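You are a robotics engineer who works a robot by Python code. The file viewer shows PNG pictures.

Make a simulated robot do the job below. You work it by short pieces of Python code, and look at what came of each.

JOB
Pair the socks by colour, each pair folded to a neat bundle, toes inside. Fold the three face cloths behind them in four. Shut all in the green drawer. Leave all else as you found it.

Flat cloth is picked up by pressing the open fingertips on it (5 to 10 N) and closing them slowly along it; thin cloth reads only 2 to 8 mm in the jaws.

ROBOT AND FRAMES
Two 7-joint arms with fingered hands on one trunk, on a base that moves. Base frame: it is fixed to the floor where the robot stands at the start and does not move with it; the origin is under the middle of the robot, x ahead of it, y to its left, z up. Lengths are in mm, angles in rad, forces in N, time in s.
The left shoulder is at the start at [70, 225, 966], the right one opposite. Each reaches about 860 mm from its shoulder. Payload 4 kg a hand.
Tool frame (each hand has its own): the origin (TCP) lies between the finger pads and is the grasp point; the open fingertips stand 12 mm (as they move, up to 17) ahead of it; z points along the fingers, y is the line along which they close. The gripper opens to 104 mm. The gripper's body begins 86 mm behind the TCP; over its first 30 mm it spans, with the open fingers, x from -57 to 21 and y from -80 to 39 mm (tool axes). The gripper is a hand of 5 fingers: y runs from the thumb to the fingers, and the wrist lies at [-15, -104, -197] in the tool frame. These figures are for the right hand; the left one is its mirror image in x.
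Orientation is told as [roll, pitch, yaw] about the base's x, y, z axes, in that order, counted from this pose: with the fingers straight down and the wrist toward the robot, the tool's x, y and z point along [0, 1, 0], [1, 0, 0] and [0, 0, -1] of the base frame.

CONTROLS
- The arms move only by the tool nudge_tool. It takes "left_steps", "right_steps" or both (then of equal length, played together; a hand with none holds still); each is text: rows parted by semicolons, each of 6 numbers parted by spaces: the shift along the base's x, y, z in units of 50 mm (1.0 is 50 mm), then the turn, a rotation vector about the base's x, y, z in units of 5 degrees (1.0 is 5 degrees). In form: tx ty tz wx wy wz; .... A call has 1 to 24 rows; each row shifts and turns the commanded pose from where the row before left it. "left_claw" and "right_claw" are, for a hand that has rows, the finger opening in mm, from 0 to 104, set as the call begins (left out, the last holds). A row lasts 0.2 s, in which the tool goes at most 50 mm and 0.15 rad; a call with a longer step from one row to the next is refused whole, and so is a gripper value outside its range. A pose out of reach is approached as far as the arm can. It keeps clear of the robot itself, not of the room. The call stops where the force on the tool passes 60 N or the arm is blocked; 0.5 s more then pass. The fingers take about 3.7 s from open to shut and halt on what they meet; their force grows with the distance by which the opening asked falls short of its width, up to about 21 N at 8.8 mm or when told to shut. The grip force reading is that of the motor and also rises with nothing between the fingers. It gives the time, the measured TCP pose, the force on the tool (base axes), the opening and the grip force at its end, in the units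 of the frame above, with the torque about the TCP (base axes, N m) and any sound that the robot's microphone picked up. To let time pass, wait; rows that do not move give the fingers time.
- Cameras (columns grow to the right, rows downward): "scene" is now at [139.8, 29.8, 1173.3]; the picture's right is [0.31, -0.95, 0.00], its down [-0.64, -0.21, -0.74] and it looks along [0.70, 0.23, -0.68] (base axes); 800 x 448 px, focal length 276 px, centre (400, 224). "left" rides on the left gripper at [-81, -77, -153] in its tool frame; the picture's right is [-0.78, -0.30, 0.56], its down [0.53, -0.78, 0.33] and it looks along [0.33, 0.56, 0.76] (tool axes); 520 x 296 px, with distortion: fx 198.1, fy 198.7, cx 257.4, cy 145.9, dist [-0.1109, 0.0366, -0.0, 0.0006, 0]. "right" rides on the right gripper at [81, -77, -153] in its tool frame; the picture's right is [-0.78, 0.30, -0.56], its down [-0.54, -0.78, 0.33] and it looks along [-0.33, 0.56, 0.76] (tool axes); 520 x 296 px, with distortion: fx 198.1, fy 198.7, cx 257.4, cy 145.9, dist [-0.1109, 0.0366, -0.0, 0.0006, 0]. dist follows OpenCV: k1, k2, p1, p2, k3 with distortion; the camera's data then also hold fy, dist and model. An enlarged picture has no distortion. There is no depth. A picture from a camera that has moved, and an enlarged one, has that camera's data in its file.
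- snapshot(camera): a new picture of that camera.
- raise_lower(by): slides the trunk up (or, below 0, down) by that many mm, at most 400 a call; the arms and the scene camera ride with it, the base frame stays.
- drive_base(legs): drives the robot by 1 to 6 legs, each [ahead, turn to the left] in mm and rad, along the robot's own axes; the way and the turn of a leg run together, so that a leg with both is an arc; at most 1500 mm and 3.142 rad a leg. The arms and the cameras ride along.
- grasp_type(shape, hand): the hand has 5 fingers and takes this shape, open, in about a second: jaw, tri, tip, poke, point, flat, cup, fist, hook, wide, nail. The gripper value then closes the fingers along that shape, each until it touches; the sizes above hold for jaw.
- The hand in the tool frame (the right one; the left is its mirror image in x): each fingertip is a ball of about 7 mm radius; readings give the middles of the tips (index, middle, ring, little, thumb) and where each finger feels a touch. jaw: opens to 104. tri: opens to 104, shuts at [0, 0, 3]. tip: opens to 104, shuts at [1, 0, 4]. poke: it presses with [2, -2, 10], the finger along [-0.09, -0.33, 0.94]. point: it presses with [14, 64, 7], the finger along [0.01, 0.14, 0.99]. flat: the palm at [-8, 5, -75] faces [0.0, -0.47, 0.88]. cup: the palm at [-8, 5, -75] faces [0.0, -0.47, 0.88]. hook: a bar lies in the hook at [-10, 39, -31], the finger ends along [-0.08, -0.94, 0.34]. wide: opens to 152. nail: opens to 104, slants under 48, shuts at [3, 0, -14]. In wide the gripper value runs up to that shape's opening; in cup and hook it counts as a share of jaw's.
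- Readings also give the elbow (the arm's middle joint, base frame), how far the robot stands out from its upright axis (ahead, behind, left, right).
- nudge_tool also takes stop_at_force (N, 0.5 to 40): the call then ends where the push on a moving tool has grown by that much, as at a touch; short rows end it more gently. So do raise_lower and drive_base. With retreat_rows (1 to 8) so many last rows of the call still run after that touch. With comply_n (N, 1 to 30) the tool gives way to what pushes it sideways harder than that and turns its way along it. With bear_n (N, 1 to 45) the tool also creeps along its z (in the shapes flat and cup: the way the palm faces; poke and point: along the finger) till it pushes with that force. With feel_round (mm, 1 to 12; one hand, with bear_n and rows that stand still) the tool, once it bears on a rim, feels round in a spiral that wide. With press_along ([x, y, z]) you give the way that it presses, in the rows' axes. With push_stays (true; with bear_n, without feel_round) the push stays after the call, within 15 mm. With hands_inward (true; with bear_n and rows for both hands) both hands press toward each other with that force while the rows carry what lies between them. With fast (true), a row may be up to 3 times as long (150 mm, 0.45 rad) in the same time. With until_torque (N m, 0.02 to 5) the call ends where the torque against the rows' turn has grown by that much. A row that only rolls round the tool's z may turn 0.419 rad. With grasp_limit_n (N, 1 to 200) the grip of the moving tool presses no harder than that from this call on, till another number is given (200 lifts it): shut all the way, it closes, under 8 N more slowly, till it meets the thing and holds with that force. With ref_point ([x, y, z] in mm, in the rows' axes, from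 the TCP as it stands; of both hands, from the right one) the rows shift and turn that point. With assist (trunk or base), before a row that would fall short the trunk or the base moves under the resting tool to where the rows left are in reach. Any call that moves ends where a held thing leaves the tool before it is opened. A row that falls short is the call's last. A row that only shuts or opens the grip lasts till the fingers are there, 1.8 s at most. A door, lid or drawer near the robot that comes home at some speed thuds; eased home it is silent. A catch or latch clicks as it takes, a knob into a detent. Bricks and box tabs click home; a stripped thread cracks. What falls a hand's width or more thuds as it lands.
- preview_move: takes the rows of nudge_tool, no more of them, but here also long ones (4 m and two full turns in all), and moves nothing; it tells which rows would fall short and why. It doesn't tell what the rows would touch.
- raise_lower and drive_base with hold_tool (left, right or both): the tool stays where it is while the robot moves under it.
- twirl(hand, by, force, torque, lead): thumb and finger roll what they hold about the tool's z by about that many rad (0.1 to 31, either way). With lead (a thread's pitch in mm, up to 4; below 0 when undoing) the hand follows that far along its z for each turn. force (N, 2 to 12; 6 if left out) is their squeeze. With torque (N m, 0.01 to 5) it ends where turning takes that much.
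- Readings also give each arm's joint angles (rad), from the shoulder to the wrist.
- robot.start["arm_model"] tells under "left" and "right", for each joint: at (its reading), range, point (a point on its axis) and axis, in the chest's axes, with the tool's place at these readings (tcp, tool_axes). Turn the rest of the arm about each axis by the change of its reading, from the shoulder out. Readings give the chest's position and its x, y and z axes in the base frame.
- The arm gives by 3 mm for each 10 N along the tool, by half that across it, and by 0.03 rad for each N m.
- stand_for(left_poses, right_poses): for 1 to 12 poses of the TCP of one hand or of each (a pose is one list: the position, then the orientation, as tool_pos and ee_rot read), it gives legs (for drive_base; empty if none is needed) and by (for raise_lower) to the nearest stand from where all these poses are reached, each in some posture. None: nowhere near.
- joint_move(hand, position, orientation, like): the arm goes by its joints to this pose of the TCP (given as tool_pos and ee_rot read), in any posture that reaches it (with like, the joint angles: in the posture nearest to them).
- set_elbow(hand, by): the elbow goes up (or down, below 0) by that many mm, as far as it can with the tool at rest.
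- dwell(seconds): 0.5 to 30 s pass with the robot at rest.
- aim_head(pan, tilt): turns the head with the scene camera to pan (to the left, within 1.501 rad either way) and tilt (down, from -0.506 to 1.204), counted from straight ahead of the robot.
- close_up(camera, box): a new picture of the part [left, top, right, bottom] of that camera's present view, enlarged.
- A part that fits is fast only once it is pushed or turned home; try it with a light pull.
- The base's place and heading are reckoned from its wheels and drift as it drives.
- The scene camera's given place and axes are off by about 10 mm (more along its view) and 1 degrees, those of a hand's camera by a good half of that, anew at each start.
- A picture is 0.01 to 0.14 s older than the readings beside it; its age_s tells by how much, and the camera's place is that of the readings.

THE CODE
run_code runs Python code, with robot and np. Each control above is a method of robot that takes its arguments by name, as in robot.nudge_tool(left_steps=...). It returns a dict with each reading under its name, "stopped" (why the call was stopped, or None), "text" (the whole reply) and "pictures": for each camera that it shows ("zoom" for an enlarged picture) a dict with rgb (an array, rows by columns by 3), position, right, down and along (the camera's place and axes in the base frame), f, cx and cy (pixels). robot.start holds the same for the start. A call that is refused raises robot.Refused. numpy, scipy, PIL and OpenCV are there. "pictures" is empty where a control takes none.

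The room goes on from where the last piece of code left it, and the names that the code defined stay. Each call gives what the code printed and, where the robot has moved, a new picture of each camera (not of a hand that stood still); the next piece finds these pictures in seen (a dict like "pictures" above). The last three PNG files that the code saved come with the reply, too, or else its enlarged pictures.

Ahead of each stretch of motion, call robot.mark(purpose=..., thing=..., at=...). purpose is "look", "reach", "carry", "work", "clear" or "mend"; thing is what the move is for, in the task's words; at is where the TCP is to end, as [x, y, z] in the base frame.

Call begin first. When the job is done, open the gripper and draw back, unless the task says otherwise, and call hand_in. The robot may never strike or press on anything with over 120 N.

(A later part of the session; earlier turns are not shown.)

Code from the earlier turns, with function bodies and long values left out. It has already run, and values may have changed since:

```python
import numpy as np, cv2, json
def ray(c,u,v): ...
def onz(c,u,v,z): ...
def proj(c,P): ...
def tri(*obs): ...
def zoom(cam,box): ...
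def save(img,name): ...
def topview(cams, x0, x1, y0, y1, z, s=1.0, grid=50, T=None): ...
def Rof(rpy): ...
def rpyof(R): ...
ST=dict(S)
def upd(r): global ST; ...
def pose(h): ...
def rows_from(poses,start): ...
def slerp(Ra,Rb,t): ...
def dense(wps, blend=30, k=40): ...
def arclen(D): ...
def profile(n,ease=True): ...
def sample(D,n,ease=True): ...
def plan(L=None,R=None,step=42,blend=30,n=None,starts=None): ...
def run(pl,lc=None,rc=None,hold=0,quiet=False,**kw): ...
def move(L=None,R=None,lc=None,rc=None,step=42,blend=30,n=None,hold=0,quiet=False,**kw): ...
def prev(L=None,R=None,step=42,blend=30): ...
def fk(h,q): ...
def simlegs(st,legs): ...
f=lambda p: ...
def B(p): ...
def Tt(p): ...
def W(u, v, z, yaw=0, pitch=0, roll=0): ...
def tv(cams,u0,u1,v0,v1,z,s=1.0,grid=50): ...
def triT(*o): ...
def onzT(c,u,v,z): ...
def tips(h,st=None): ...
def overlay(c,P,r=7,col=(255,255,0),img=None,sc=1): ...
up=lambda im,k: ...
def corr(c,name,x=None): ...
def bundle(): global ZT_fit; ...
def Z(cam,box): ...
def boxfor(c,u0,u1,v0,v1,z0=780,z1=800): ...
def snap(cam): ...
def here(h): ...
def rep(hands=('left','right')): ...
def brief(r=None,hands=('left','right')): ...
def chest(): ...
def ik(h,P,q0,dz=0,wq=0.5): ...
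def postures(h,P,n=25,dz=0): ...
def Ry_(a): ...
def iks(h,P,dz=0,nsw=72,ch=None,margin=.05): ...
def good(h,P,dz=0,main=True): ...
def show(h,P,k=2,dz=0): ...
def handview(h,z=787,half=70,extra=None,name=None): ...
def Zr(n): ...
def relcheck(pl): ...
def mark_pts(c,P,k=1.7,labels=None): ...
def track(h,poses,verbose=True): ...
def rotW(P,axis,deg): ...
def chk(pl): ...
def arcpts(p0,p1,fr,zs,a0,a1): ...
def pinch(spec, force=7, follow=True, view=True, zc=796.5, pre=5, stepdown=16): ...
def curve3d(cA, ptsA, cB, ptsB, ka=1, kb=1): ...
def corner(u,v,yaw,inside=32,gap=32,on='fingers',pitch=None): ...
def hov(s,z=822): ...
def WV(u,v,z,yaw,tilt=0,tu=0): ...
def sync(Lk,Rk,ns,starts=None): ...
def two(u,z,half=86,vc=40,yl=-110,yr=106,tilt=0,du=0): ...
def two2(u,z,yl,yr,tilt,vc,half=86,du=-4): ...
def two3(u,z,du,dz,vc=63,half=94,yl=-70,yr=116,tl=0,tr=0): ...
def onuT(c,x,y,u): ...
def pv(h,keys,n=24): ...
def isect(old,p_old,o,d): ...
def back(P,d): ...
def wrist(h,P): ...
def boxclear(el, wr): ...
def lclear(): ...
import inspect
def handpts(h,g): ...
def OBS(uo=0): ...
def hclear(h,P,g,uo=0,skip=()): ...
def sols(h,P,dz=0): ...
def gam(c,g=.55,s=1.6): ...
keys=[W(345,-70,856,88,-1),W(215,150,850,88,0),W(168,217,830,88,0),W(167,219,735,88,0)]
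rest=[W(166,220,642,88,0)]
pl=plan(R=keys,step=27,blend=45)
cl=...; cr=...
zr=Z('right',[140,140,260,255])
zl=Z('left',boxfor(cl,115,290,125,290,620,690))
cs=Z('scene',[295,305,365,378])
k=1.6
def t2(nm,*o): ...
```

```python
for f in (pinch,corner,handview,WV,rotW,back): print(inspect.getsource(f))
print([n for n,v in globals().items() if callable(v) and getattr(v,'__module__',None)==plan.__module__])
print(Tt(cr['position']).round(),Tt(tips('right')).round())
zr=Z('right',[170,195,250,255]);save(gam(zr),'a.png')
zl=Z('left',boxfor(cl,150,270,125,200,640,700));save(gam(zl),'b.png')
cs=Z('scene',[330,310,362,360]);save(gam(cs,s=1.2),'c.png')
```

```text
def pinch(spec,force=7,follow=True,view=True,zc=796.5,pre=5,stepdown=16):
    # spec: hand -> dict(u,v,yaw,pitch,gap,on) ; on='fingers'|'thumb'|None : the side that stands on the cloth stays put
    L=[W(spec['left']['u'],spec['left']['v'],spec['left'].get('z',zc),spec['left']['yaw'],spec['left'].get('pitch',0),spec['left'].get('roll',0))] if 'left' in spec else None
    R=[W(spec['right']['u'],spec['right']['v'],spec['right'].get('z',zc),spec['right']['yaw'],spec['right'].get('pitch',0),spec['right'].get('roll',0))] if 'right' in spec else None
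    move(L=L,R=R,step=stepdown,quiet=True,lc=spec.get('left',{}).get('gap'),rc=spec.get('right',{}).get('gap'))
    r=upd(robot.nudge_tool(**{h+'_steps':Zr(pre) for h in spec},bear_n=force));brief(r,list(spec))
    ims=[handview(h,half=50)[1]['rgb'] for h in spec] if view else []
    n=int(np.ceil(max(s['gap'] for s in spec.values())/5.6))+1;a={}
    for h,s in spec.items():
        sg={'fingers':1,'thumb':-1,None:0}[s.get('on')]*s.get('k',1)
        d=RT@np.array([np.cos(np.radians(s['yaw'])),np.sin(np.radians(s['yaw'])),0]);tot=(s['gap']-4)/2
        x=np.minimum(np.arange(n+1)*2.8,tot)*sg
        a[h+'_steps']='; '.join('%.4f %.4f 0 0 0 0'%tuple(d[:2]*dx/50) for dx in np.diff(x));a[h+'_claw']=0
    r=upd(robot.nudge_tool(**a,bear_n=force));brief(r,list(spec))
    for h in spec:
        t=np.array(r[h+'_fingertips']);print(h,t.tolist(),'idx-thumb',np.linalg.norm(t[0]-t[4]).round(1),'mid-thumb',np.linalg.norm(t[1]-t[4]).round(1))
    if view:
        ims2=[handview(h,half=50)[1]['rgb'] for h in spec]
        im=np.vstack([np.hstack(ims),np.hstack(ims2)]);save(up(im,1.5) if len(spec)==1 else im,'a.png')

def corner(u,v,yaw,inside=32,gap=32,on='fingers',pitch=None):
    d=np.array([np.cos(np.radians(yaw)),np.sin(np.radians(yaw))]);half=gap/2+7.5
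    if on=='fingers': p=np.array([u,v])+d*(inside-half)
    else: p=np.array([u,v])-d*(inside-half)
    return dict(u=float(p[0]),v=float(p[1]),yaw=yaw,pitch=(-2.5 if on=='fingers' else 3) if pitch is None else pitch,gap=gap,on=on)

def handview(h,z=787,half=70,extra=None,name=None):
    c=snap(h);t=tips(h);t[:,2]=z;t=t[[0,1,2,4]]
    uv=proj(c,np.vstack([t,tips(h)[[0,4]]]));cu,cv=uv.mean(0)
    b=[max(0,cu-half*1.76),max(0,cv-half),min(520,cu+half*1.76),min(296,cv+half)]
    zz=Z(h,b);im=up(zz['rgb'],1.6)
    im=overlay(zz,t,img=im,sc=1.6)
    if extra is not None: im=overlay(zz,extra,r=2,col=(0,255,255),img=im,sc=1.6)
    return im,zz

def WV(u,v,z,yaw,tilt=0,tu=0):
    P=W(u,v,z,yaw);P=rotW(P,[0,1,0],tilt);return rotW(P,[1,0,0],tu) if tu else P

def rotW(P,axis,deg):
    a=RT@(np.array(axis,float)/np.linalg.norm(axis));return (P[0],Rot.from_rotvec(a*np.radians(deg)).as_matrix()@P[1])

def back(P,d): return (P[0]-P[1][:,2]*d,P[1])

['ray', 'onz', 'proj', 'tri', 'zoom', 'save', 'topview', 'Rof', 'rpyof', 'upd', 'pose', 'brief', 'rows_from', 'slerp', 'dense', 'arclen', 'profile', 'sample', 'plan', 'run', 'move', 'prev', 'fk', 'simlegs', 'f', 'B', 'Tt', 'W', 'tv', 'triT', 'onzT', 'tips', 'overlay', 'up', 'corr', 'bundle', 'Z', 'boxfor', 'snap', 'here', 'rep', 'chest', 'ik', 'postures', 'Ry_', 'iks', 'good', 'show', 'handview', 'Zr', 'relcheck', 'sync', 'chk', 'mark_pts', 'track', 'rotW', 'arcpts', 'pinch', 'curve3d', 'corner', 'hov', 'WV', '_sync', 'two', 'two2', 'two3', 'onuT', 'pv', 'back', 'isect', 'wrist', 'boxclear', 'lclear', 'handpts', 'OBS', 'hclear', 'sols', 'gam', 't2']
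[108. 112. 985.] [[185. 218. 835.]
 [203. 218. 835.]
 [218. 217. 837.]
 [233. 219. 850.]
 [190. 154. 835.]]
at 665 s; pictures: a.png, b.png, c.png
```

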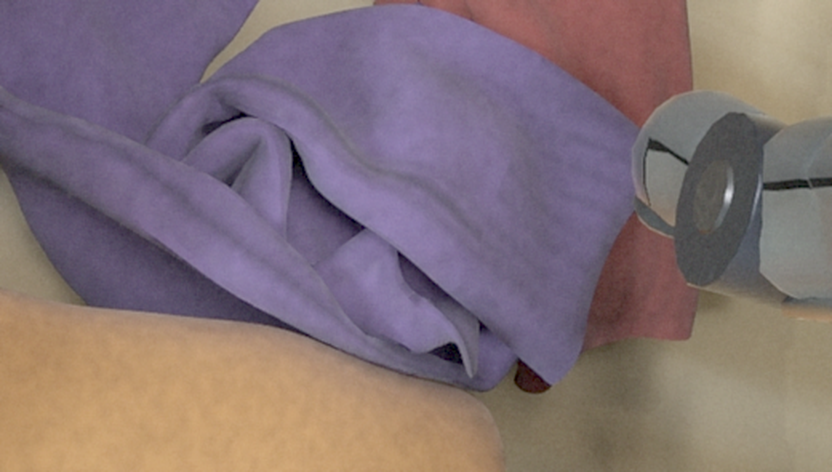

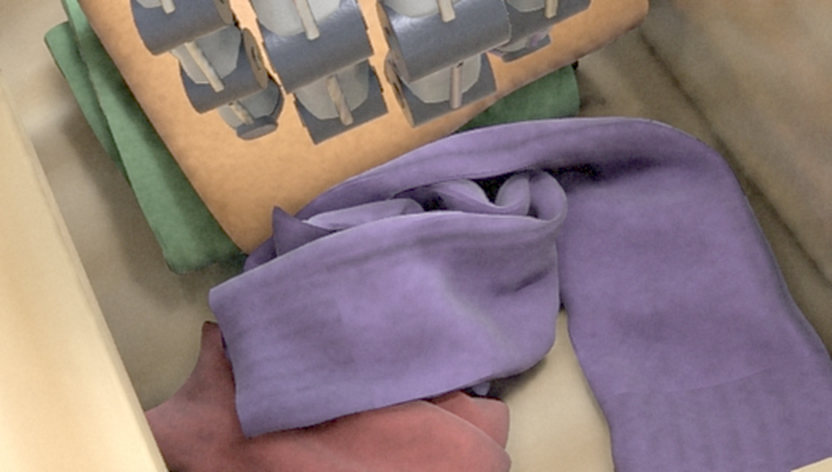

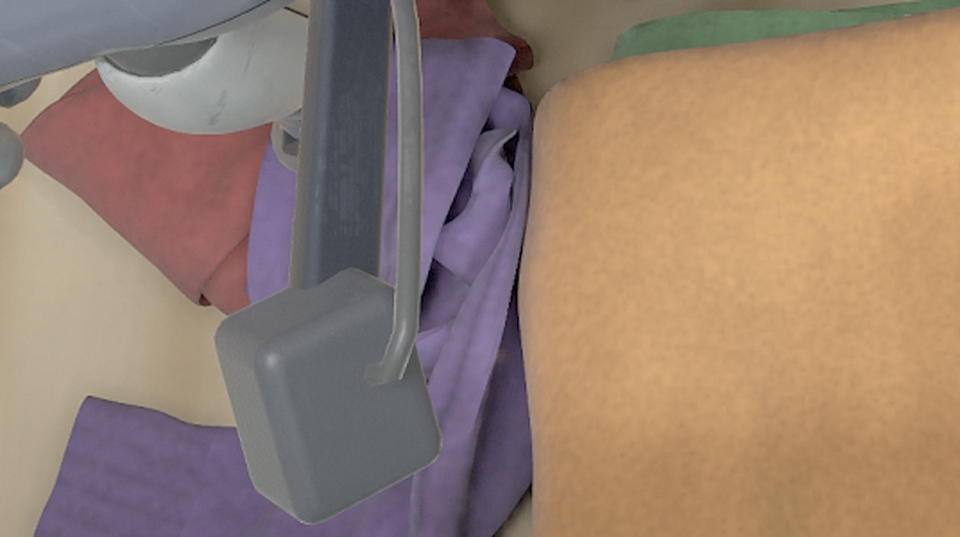

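```python
robot.mark(purpose='mend',thing='purple socks',at=list(B([186,164,662])))
P=W(186,165,662,88,3)
print(hclear('right',P,44))
pl=plan(R=[W(182,166,760,88,3),W(180,165,702,88,3)],step=22,blend=20)
if chk(pl):
    r=run(pl,rc=44,grasp_limit_n=200)
    print(Tt(tips('right')).round())
    zr=Z('right',[170,130,330,270]);save(gam(zr),'a.png')
    zl=Z('left',boxfor(cl,130,270,110,220,640,720));save(gam(zl),'b.png')
    cs=Z('scene',[305,305,375,375]);save(gam(cs,s=1),'c.png')
```

```text
{'stack': (-10, 'thumb'), 'floor': (26, 'fing')}
right 8 max step 20.6 0.014
reach ok
t 667.0 stopped None {}
right uvz/yaw,pitch,roll [180.6 164.2 702.1  88.1   2.9   0. ] F [-0.9 -0.6  1.9] gap 43.1 grip 0.1 elb [ 193. -210. 1042.] q [0.862, -0.002, -1.939, 1.354, 0.789, -0.562, 0.161]
[[175. 193. 697.]
 [192. 193. 696.]
 [209. 194. 700.]
 [225. 195. 713.]
 [179. 134. 701.]]
at 667 s; pictures: scene, right, a.png, b.png, c.png
```

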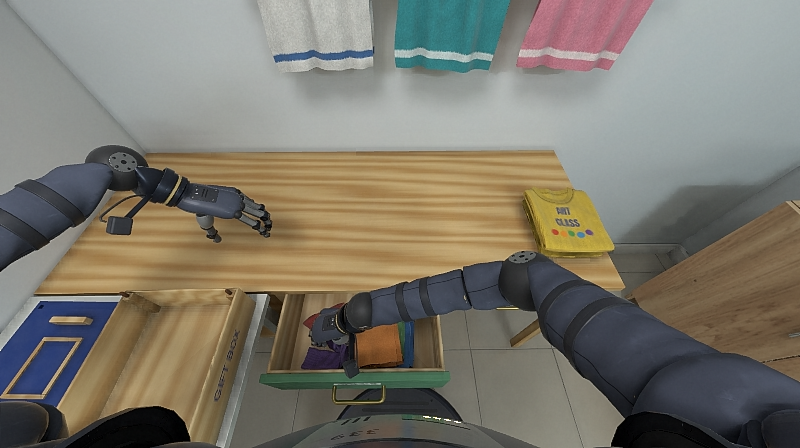

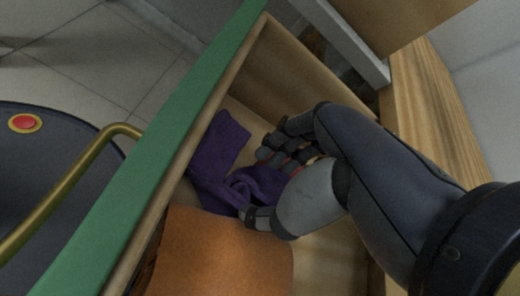

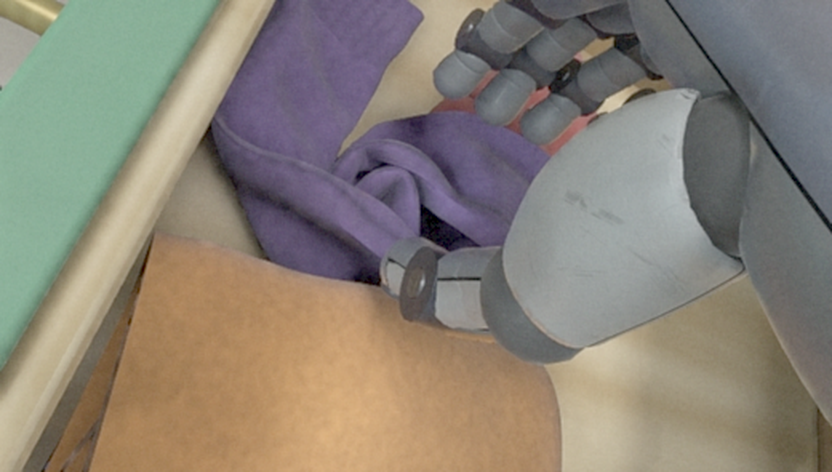

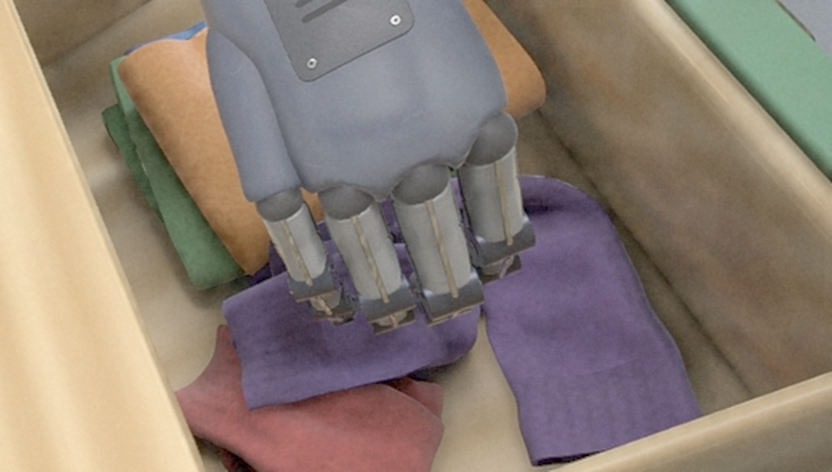

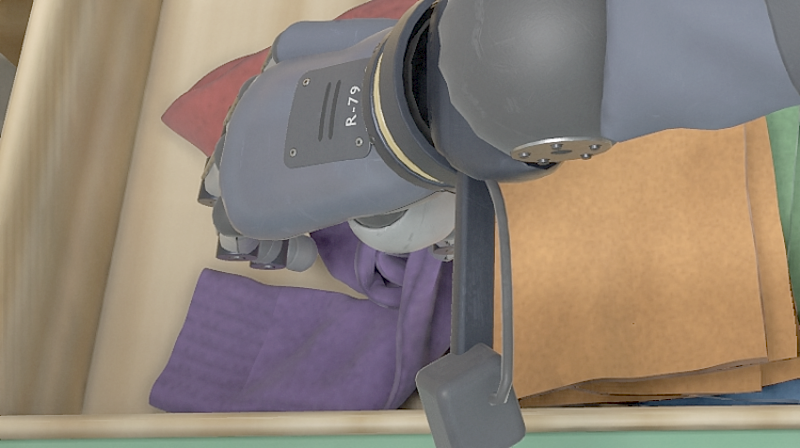

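```python
r=move(R=[W(181,165,682,88,3),W(185,169,662,88,3)],step=9,blend=8,rc=36,stop_at_force=8)
r=robot.nudge_tool(right_steps=Zr(9),right_claw=0);upd(r);brief(r,['right'])
print(Tt(tips('right')).round())
r=move(R=[W(180,182,715,88,2)],step=12)
zr=Z('right',[150,110,350,290]);save(gam(zr),'a.png')
zl=Z('left',boxfor(cl,110,300,110,290,620,740));save(gam(zl),'b.png')
cs=Z('scene',[290,295,375,378]);save(gam(cs,s=1),'c.png')
```

```text
t 669.2 stopped None {}
right uvz/yaw,pitch,roll [184.7 169.3 662.   88.1   2.9   0. ] F [-0.9 -2.1  0.8] gap 36.7 grip 0.1 elb [ 169. -193. 1020.] q [0.759, -0.047, -1.902, 1.162, 0.857, -0.494, -0.021]
t 672.9 stopped None {}
right uvz/yaw,pitch,roll [184.5 169.3 662.   88.1   2.9   0. ] F [-0.9 -2.   0.8] gap 0.0 grip 21.0 elb [ 169. -193. 1020.] q [0.759, -0.047, -1.902, 1.164, 0.855, -0.494, -0.021]
[[179. 174. 658.]
 [197. 172. 657.]
 [211. 168. 661.]
 [227. 171. 675.]
 [186. 162. 658.]]
t 674.7 stopped None {}
right uvz/yaw,pitch,roll [180.2 181.8 715.5  87.6   2.3  -0.1] F [-0.6 -1.1 -0.6] gap 0.0 grip 20.4 elb [ 172. -208. 1020.] q [0.763, -0.002, -1.777, 1.356, 0.759, -0.672, 0.042]
at 675 s; pictures: scene, right, a.png, b.png, c.png
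```

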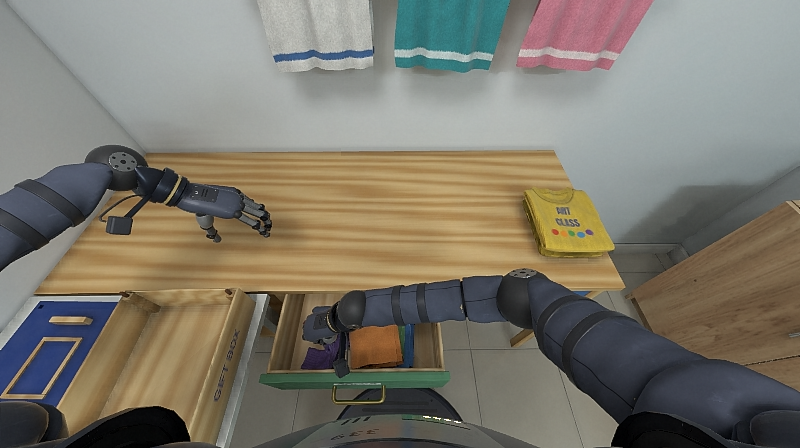

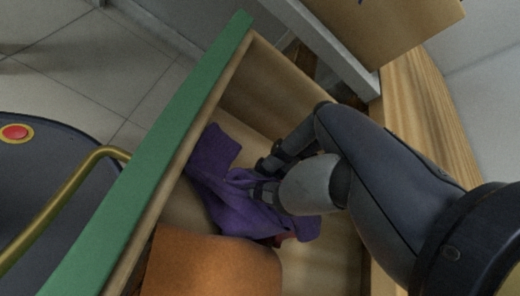

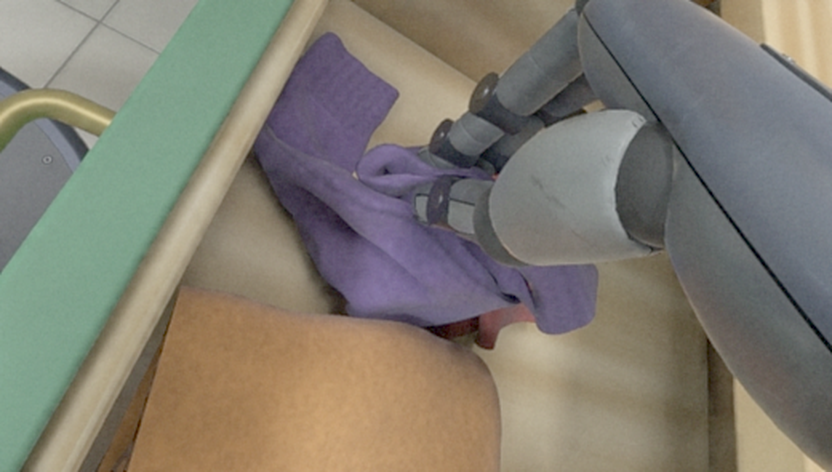

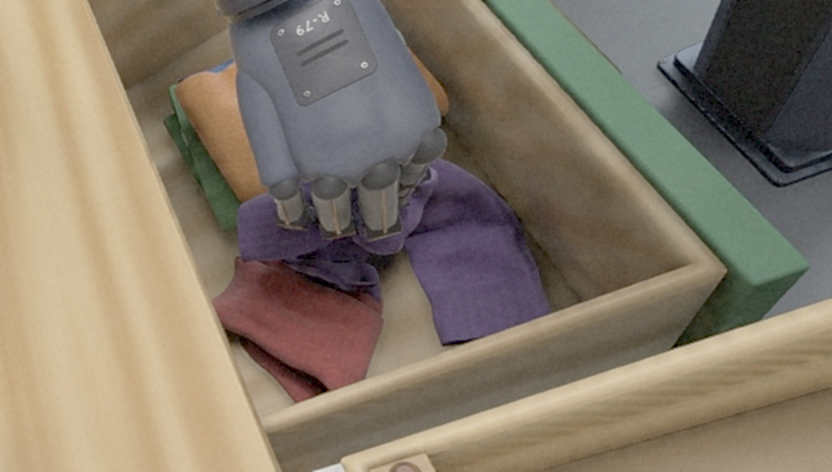

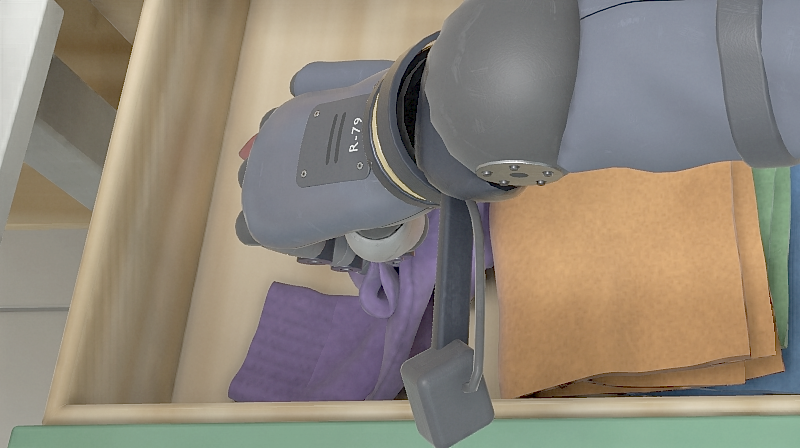

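```python
pl=plan(R=[W(180,195,800,88,1),W(200,190,930,88,0)],step=22,blend=20)
if chk(pl): r=run(pl)
c=snap('scene');cr=snap('right');cl=snap('left')
zr=Z('right',[120,90,380,296]);save(gam(zr),'a.png')
zl=Z('left',boxfor(cl,110,300,110,290,620,930));save(gam(zl),'b.png')
cs=Z('scene',[240,270,400,385]);save(gam(cs,s=1),'c.png')
```

```text
right 12 max step 20.2 0.006
reach ok
t 677.5 stopped None {}
right uvz/yaw,pitch,roll [199.5 189.7 929.6  88.    0.2   0.4] F [-1.1 -1.4 -1.3] gap 0.0 grip 20.8 elb [ 235. -224. 1101.] q [1.061, 0.045, -1.541, 1.801, 0.963, -1.052, 0.195]
at 679 s; pictures: scene, right, a.png, b.png, c.png
```

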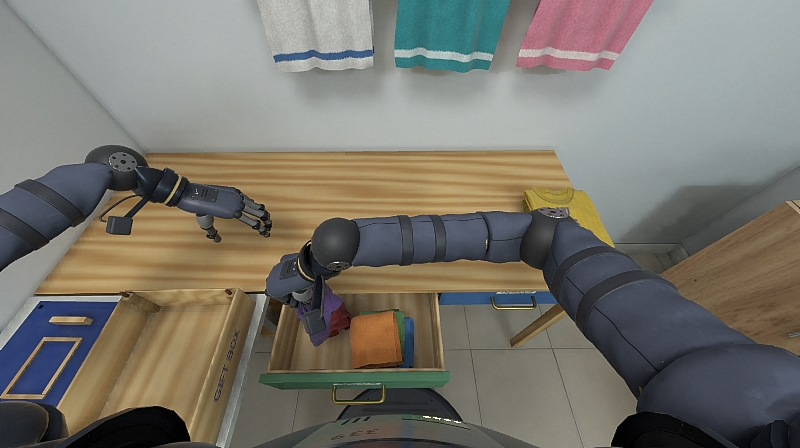

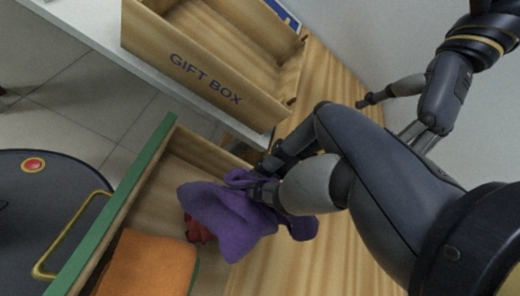

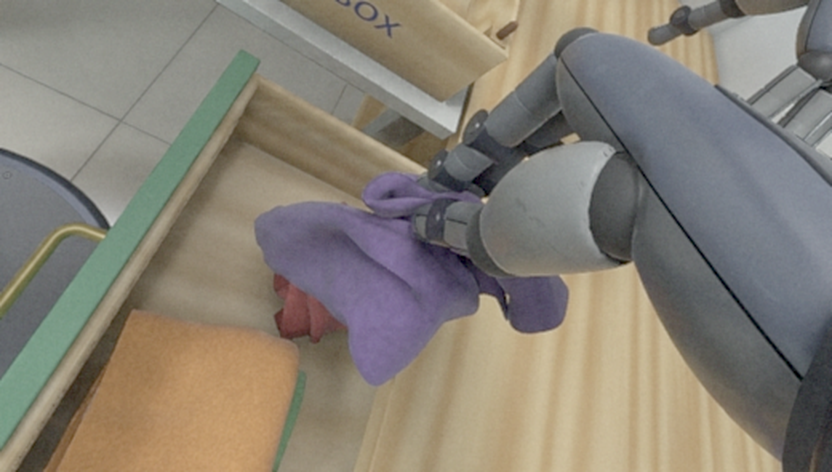

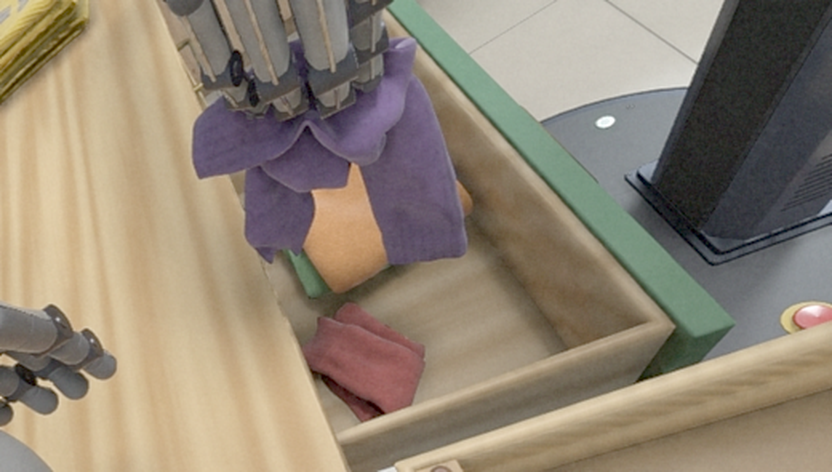

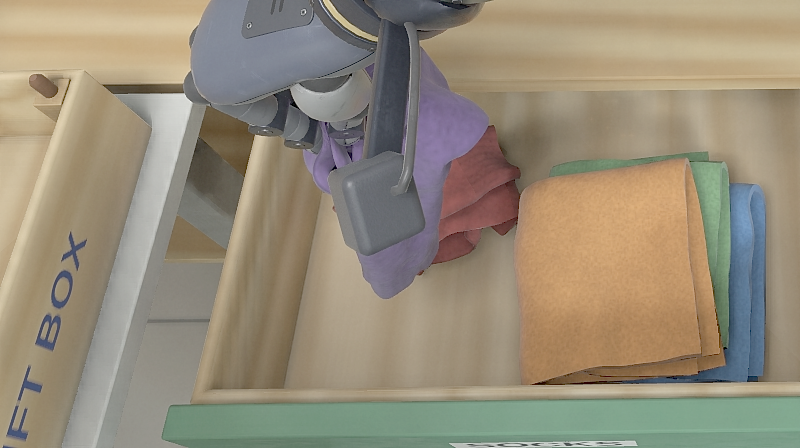

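```python
k=1.6
t2('A heel',(zr,375,383),(cs,487,118))
t2('A near bulge',(zr,258,222),(cs,385,298))
t2('B cuff',(zr,565,290),(zl,197,178))
t2('B cuff2',(zr,535,333),(zl,195,125))
for u in (130,150,170): print('A cuff',onuT(zl,467/k,255/k,u),onuT(zl,383/k,262/k,u+50))
for v in (170,190,210): 
    o,d=ray(zl,270/k,262/k);o2=Tt(o);d2=Tt(o+d)-o2;print('A toe',(o2+d2*(v-o2[1])/d2[1]).round())
print(here('left'))
```

```text
A heel [222.6 122.7 879.1] [0.7, 0.7]
A near bulge [158.3 196.4 753.8] [2.5, 2.5]
B cuff [288.7 187.2 920.6] [1.2, 1.2]
B cuff2 [274.9 159.1 924.5] [4.2, 4.2]
A cuff [130.  128.3 611.3] [180.   11.8 481.4]
A cuff [150.  174.8 693.4] [200.  124.1 658.5]
A cuff [170.  221.2 775.5] [220.  236.5 835.6]
A toe [281. 170. 799.]
A toe [278. 190. 825.]
A toe [276. 210. 851.]
[345.9 345.7 950.4 -79.9   0.1  -0. ]
at 679 s; pictures: none, as the robot has not moved
```

```python
robot.mark(purpose='mend',thing='purple socks',at=list(B([410,135,800])))
keysR=[W(235,215,1010,88,-8),W(400,285,1005,88,-22),W(410,290,972,88,-22)]
keysR2=[W(410,262,955,88,-20),W(410,190,875,88,-14),W(410,150,828,88,-10),W(410,138,803,88,-8)]
print(pv('right',keysR+keysR2))
pl=plan(L=[W(350,470,975,-88,0),W(365,530,985,-90,0)],R=keysR,step=24,blend=40)
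print([round(np.linalg.norm(a[0]-b[0])) for a,b in zip(pl['left'],pl['right'])])
if chk(pl):
    r=run(pl,lc=40)
    c=snap('scene');cr=snap('right');cl=snap('left')
    zl=Z('left',boxfor(cl,320,520,200,350,780,990));save(gam(zl),'b.png')
    cs=Z('scene',boxfor(c,320,520,200,380,780,990));save(gam(cs,s=1),'c.png')
```

```text
ok
[215, 215, 218, 218, 216, 212, 211, 211, 214, 219, 225, 232, 240, 245]
left 14 max step 14.8 0.017
right 14 max step 22.9 0.039
reach ok
t 682.1 stopped None {}
left uvz/yaw,pitch,roll [365.3 529.8 985.2 -90.   -0.2   0. ] F [-1.8 -0.8 -0.7] gap 40.3 grip 0.0 elb [  93.  517. 1195.] q [1.033, 1.147, -0.927, 0.874, 1.934, -1.745, -1.847]
right uvz/yaw,pitch,roll [410.1 290.4 971.3  88.3 -22.5  -0.2] F [-0.6 -1.1  0.3] gap 0.0 grip 20.7 elb [ 246. -137. 1150.] q [1.203, -0.22, -1.443, 0.831, 1.929, -0.648, -0.929]
at 684 s; pictures: scene, right, left, b.png, c.png
```

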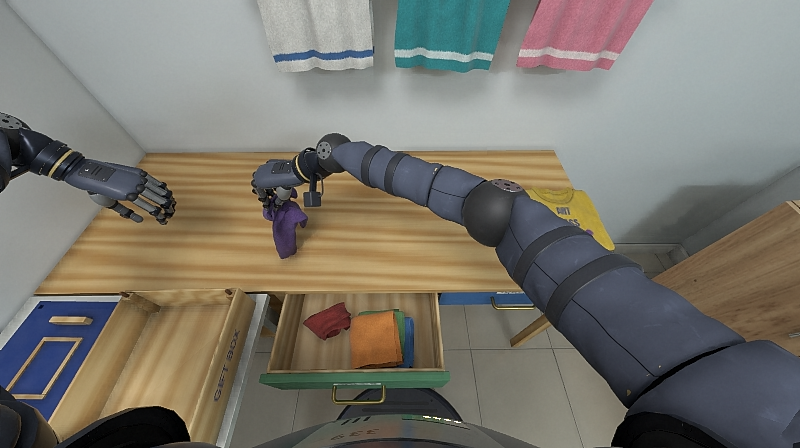

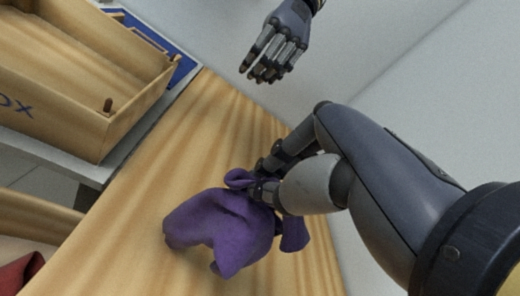

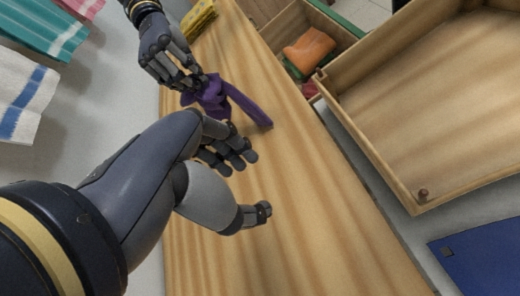

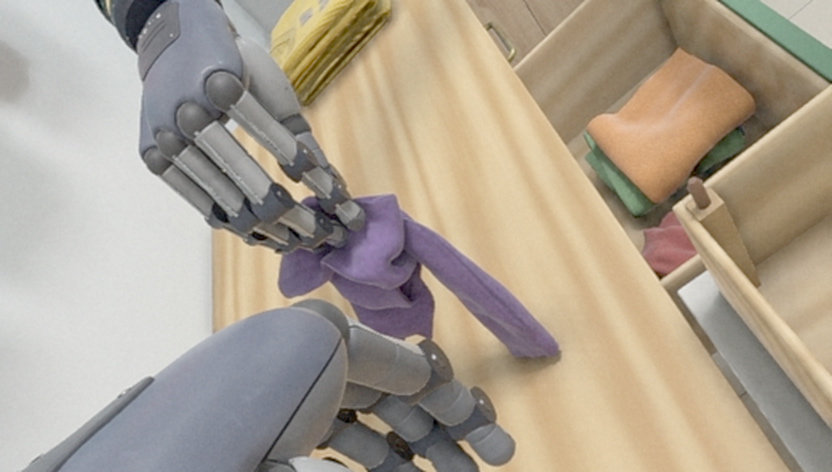

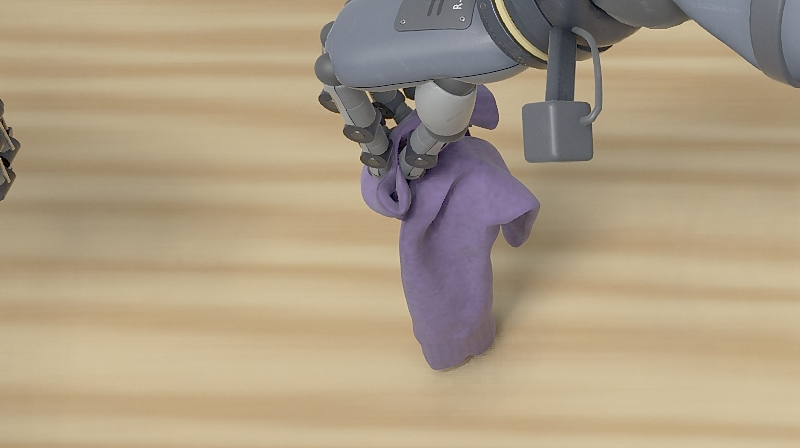

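```python
print(onzT(cs,435,370,783),onzT(cs,495,345,783),triT((cs,435,370),(zl,560/1.6,352/1.6)))
keysR=[W(402,282,990,60,-22),W(398,275,985,24,-22),W(405,268,964,22,-22),W(425,250,940,22,-22),W(470,208,865,22,-22),W(492,186,818,22,-20)]
print(pv('right',keysR))
pl=plan(R=keysR,step=22,blend=15)
if chk(pl):
    r=run(pl)
    c=snap('scene');cr=snap('right');cl=snap('left')
    zl=Z('left',boxfor(cl,340,560,100,350,780,860));save(gam(zl),'b.png')
    cs=Z('scene',boxfor(c,330,580,80,380,780,880));save(gam(cs,s=1),'c.png')
    zr=Z('right',[120,90,420,296]);save(gam(zr),'a.png')
```

```text
[376.  324.7 783. ] [395.7 287.3 783. ] (array([377.6, 325. , 782.4]), [1.0, 1.0])
ok
right 28 max step 21.6 0.065
reach ok
t 690.8 stopped None {}
right uvz/yaw,pitch,roll [492.  185.7 818.5  22.  -19.9  -0.1] F [-1.2  0.6  0.4] gap 0.0 grip 20.9 elb [ 207. -148. 1073.] q [0.941, -0.183, -1.597, 0.874, -0.028, -0.73, 1.386]
at 692 s; pictures: scene, right, b.png, c.png, a.png
```

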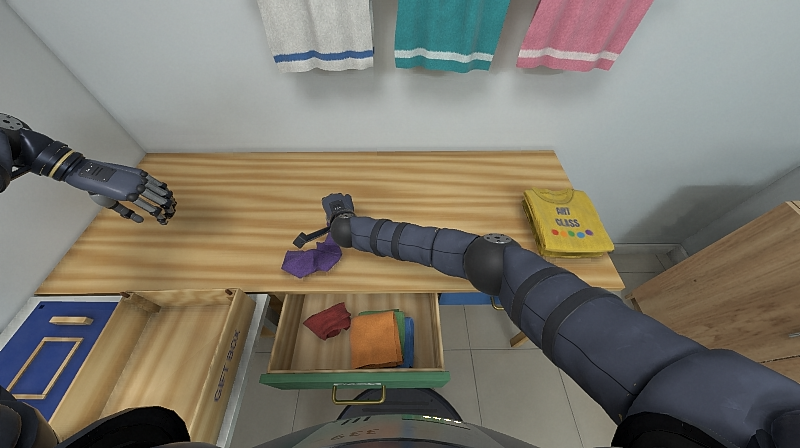

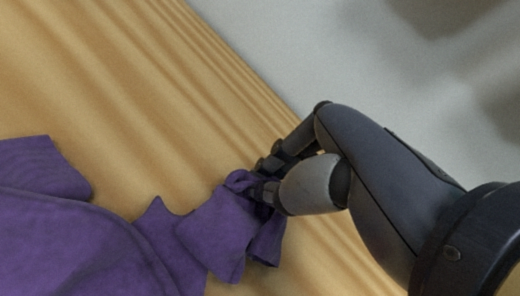

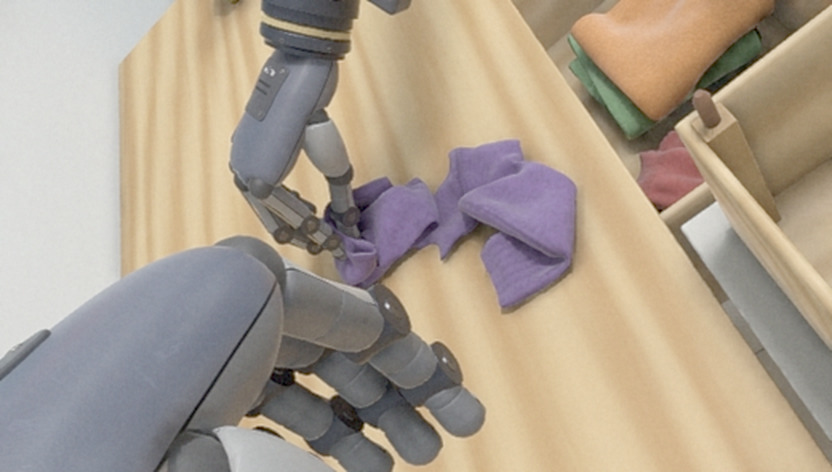

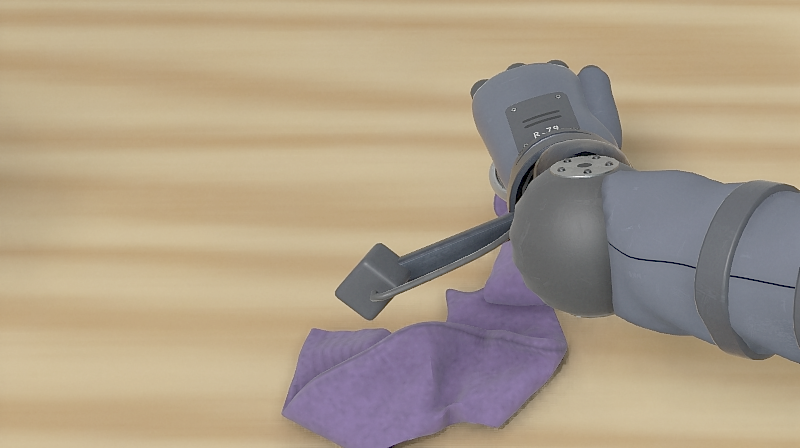

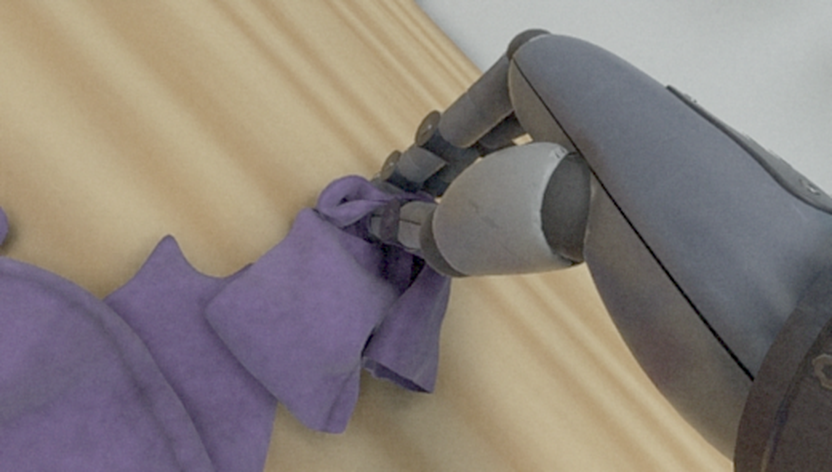

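```python
r=move(R=[W(497,180,806,22,-16)],n=3)
r=move(R=[W(500,180,815,22,-14)],rc=55,n=9)
pl=plan(R=[W(490,172,890,25,-12),W(430,-130,930,80,-3)],step=36,blend=40)
if chk(pl):
    r=run(pl,rc=36)
    c=snap('scene');cr=snap('right');cl=snap('left')
    zl=Z('left',boxfor(cl,330,560,80,350,780,830));save(gam(zl),'b.png')
    cs=Z('scene',boxfor(c,320,570,70,360,780,830));save(tv([cs],310,580,50,380,790,s=2.4,grid=50),'c.png')
    zr=Z('right',boxfor(cr,330,560,80,350,780,830));save(gam(zr),'a.png')
```

```text
t 692.5 stopped None {}
right uvz/yaw,pitch,roll [496.7 180.6 807.3  22.  -16.4   0. ] F [ 0.  -0.6  0.8] gap 0.0 grip 20.9 elb [ 208. -141. 1077.] q [0.951, -0.208, -1.592, 0.796, 0.086, -0.686, 1.299]
t 694.6 stopped None {}
right uvz/yaw,pitch,roll [500.3 179.7 814.4  22.1 -13.6   0.1] F [-1.  -1.3  0.4] gap 54.5 grip 0.0 elb [ 213. -138. 1086.] q [0.981, -0.218, -1.576, 0.778, 0.204, -0.698, 1.199]
right 12 max step 35.8 0.109
reach ok
t 697.4 stopped None {}
right uvz/yaw,pitch,roll [ 429.6 -130.9  930.5   79.6   -3.3   -0.3] F [-0.4 -0.7 -0.8] gap 36.7 grip 0.1 elb [ 190. -440. 1196.] q [1.311, 0.754, -1.611, 1.499, 1.941, -0.819, -0.906]
at 697 s; pictures: scene, right, b.png, c.png, a.png
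```

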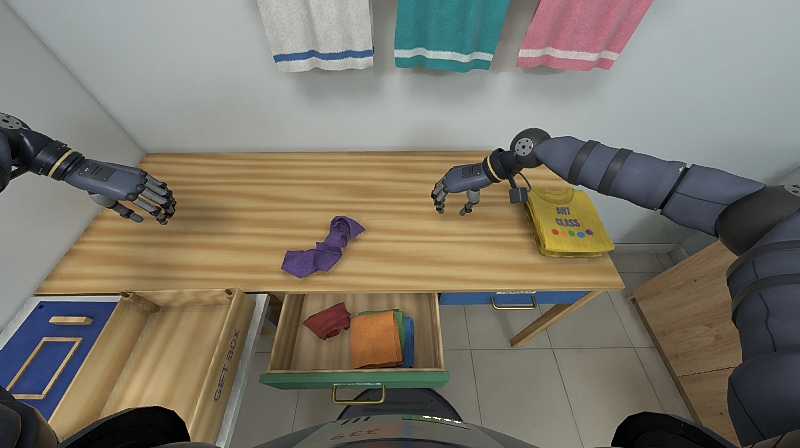

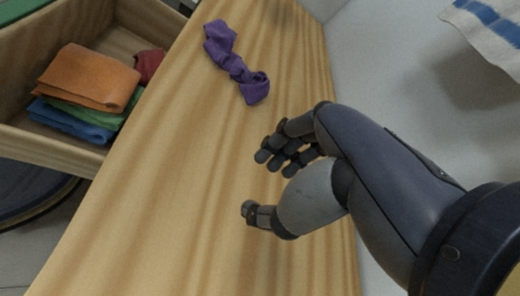

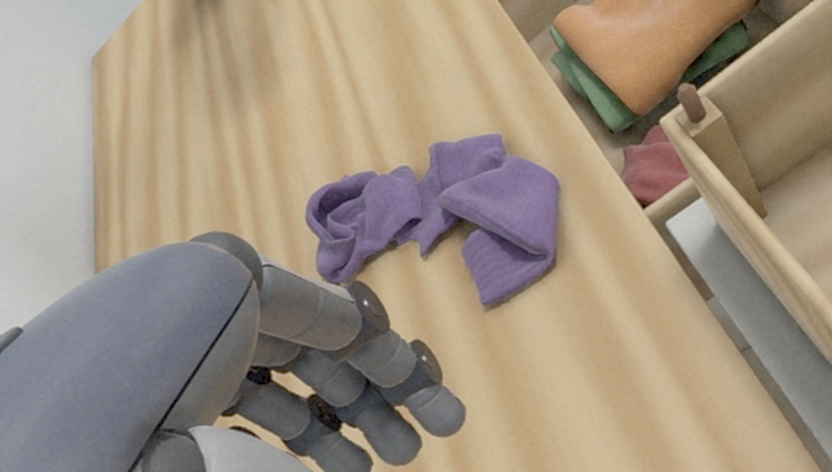

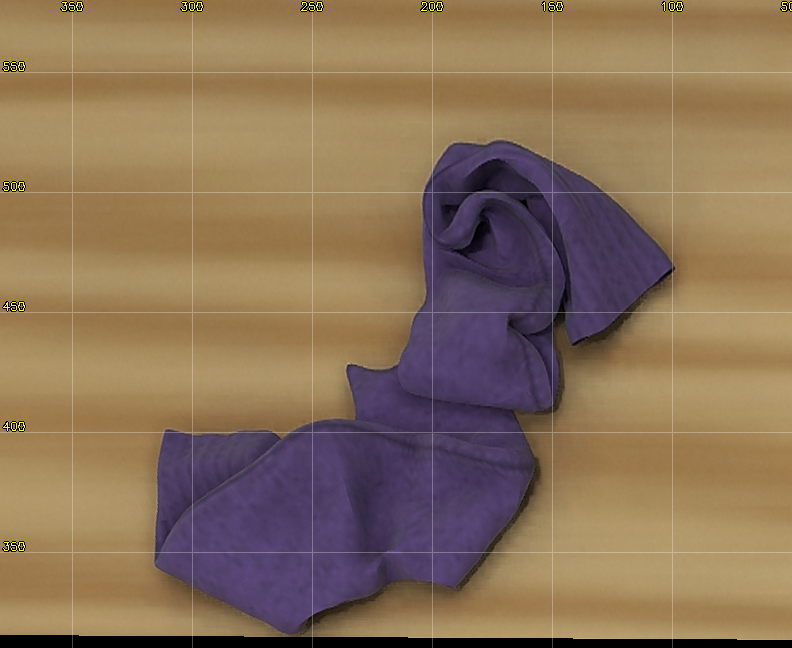

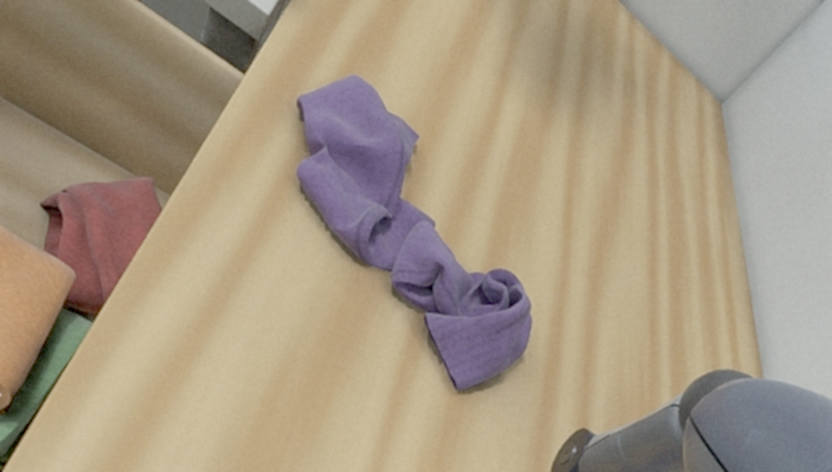

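```python
robot.mark(purpose='mend',thing='purple sock cuff',at=list(B([457,121,795])))
s=corner(454,119,38,inside=26,gap=32);print(s)
pl=plan(R=[W(440,60,880,48,-3),hov(s,826)],step=36,blend=40)
if chk(pl):
    r=run(pl,rc=32)
    im,zz=handview('right',half=55);save(gam(dict(rgb=np.array(im)),s=1),'a.png')
```

```text
{'u': 455.9700268840168, 'v': 120.53915368831414, 'yaw': 38, 'pitch': -2.5, 'gap': 32, 'on': 'fingers'}
right 9 max step 36.0 0.1
reach ok
t 699.7 stopped None {}
right uvz/yaw,pitch,roll [456.4 121.4 825.4  38.1  -2.1   0.4] F [ 0.4 -0.9 -0.1] gap 30.8 grip 0.1 elb [ 249. -221. 1128.] q [1.162, 0.037, -1.758, 1.134, 0.759, -0.674, 0.824]
at 700 s; pictures: scene, right, a.png
```

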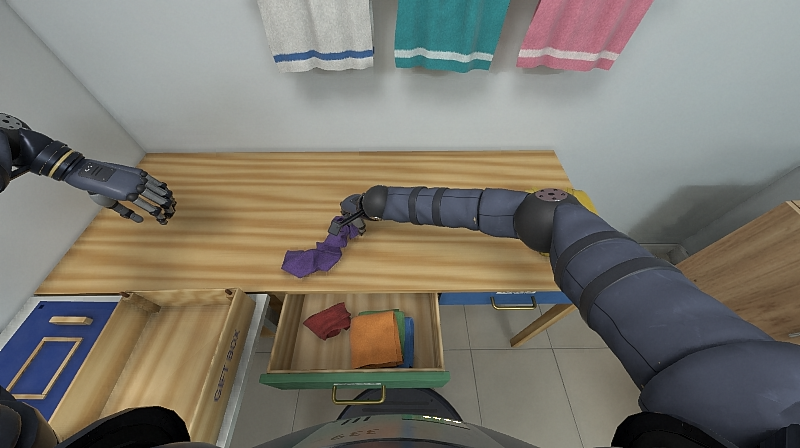

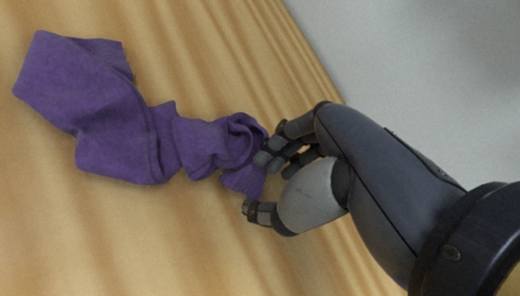

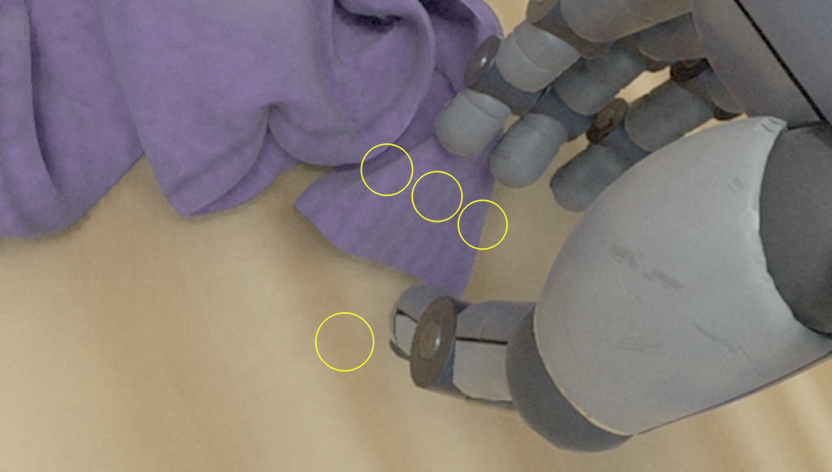

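```python
pinch({'right':s},view=False,pre=4)
h=here('right');print(h)
r=move(R=[W(h[0]-2,h[1]-2,860,40,-3)],step=16)
c=snap('scene');cr=snap('right');cl=snap('left')
zr=Z('right',[140,80,360,270]);save(gam(zr),'a.png')
zl=Z('left',boxfor(cl,330,560,80,350,780,880));save(gam(zl),'b.png')
```

```text
t 701.8 stopped None {'right_touch': [None, None, None, None, [3.4, -27.7, 11.8]]}
right uvz/yaw,pitch,roll [456.3 120.5 792.9  38.2  -2.6   0. ] F [-2.5 -1.4  6.8] gap 34.2 grip 0.0 elb [ 239. -211. 1109.] q [1.098, 0.005, -1.763, 1.04, 0.712, -0.611, 0.812]
t 703.7 stopped None {}
right uvz/yaw,pitch,roll [467.7 130.  794.1  38.2  -2.8  -0.3] F [ 0.4 -1.2  6.9] gap 0.0 grip 19.3 elb [ 240. -195. 1110.] q [1.101, -0.044, -1.761, 0.953, 0.761, -0.588, 0.759]
right [[6.0, 3.4, 5.5], [-11.1, 3.5, 4.7], [-27.4, 0.0, 0.1], [-42.6, 2.7, -11.5], [0.3, -9.3, 3.6]] idx-thumb 14.0 mid-thumb 17.2
[467.7 130.  794.1  38.2  -2.8  -0.3]
t 705.5 stopped None {}
right uvz/yaw,pitch,roll [464.8 126.9 855.2  39.7  -2.5   0.1] F [-0.7 -1.3 -1.4] gap 0.0 grip 21.2 elb [ 251. -224. 1129.] q [1.162, 0.045, -1.649, 1.157, 0.792, -0.74, 0.7]
at 707 s; pictures: scene, right, a.png, b.png
```

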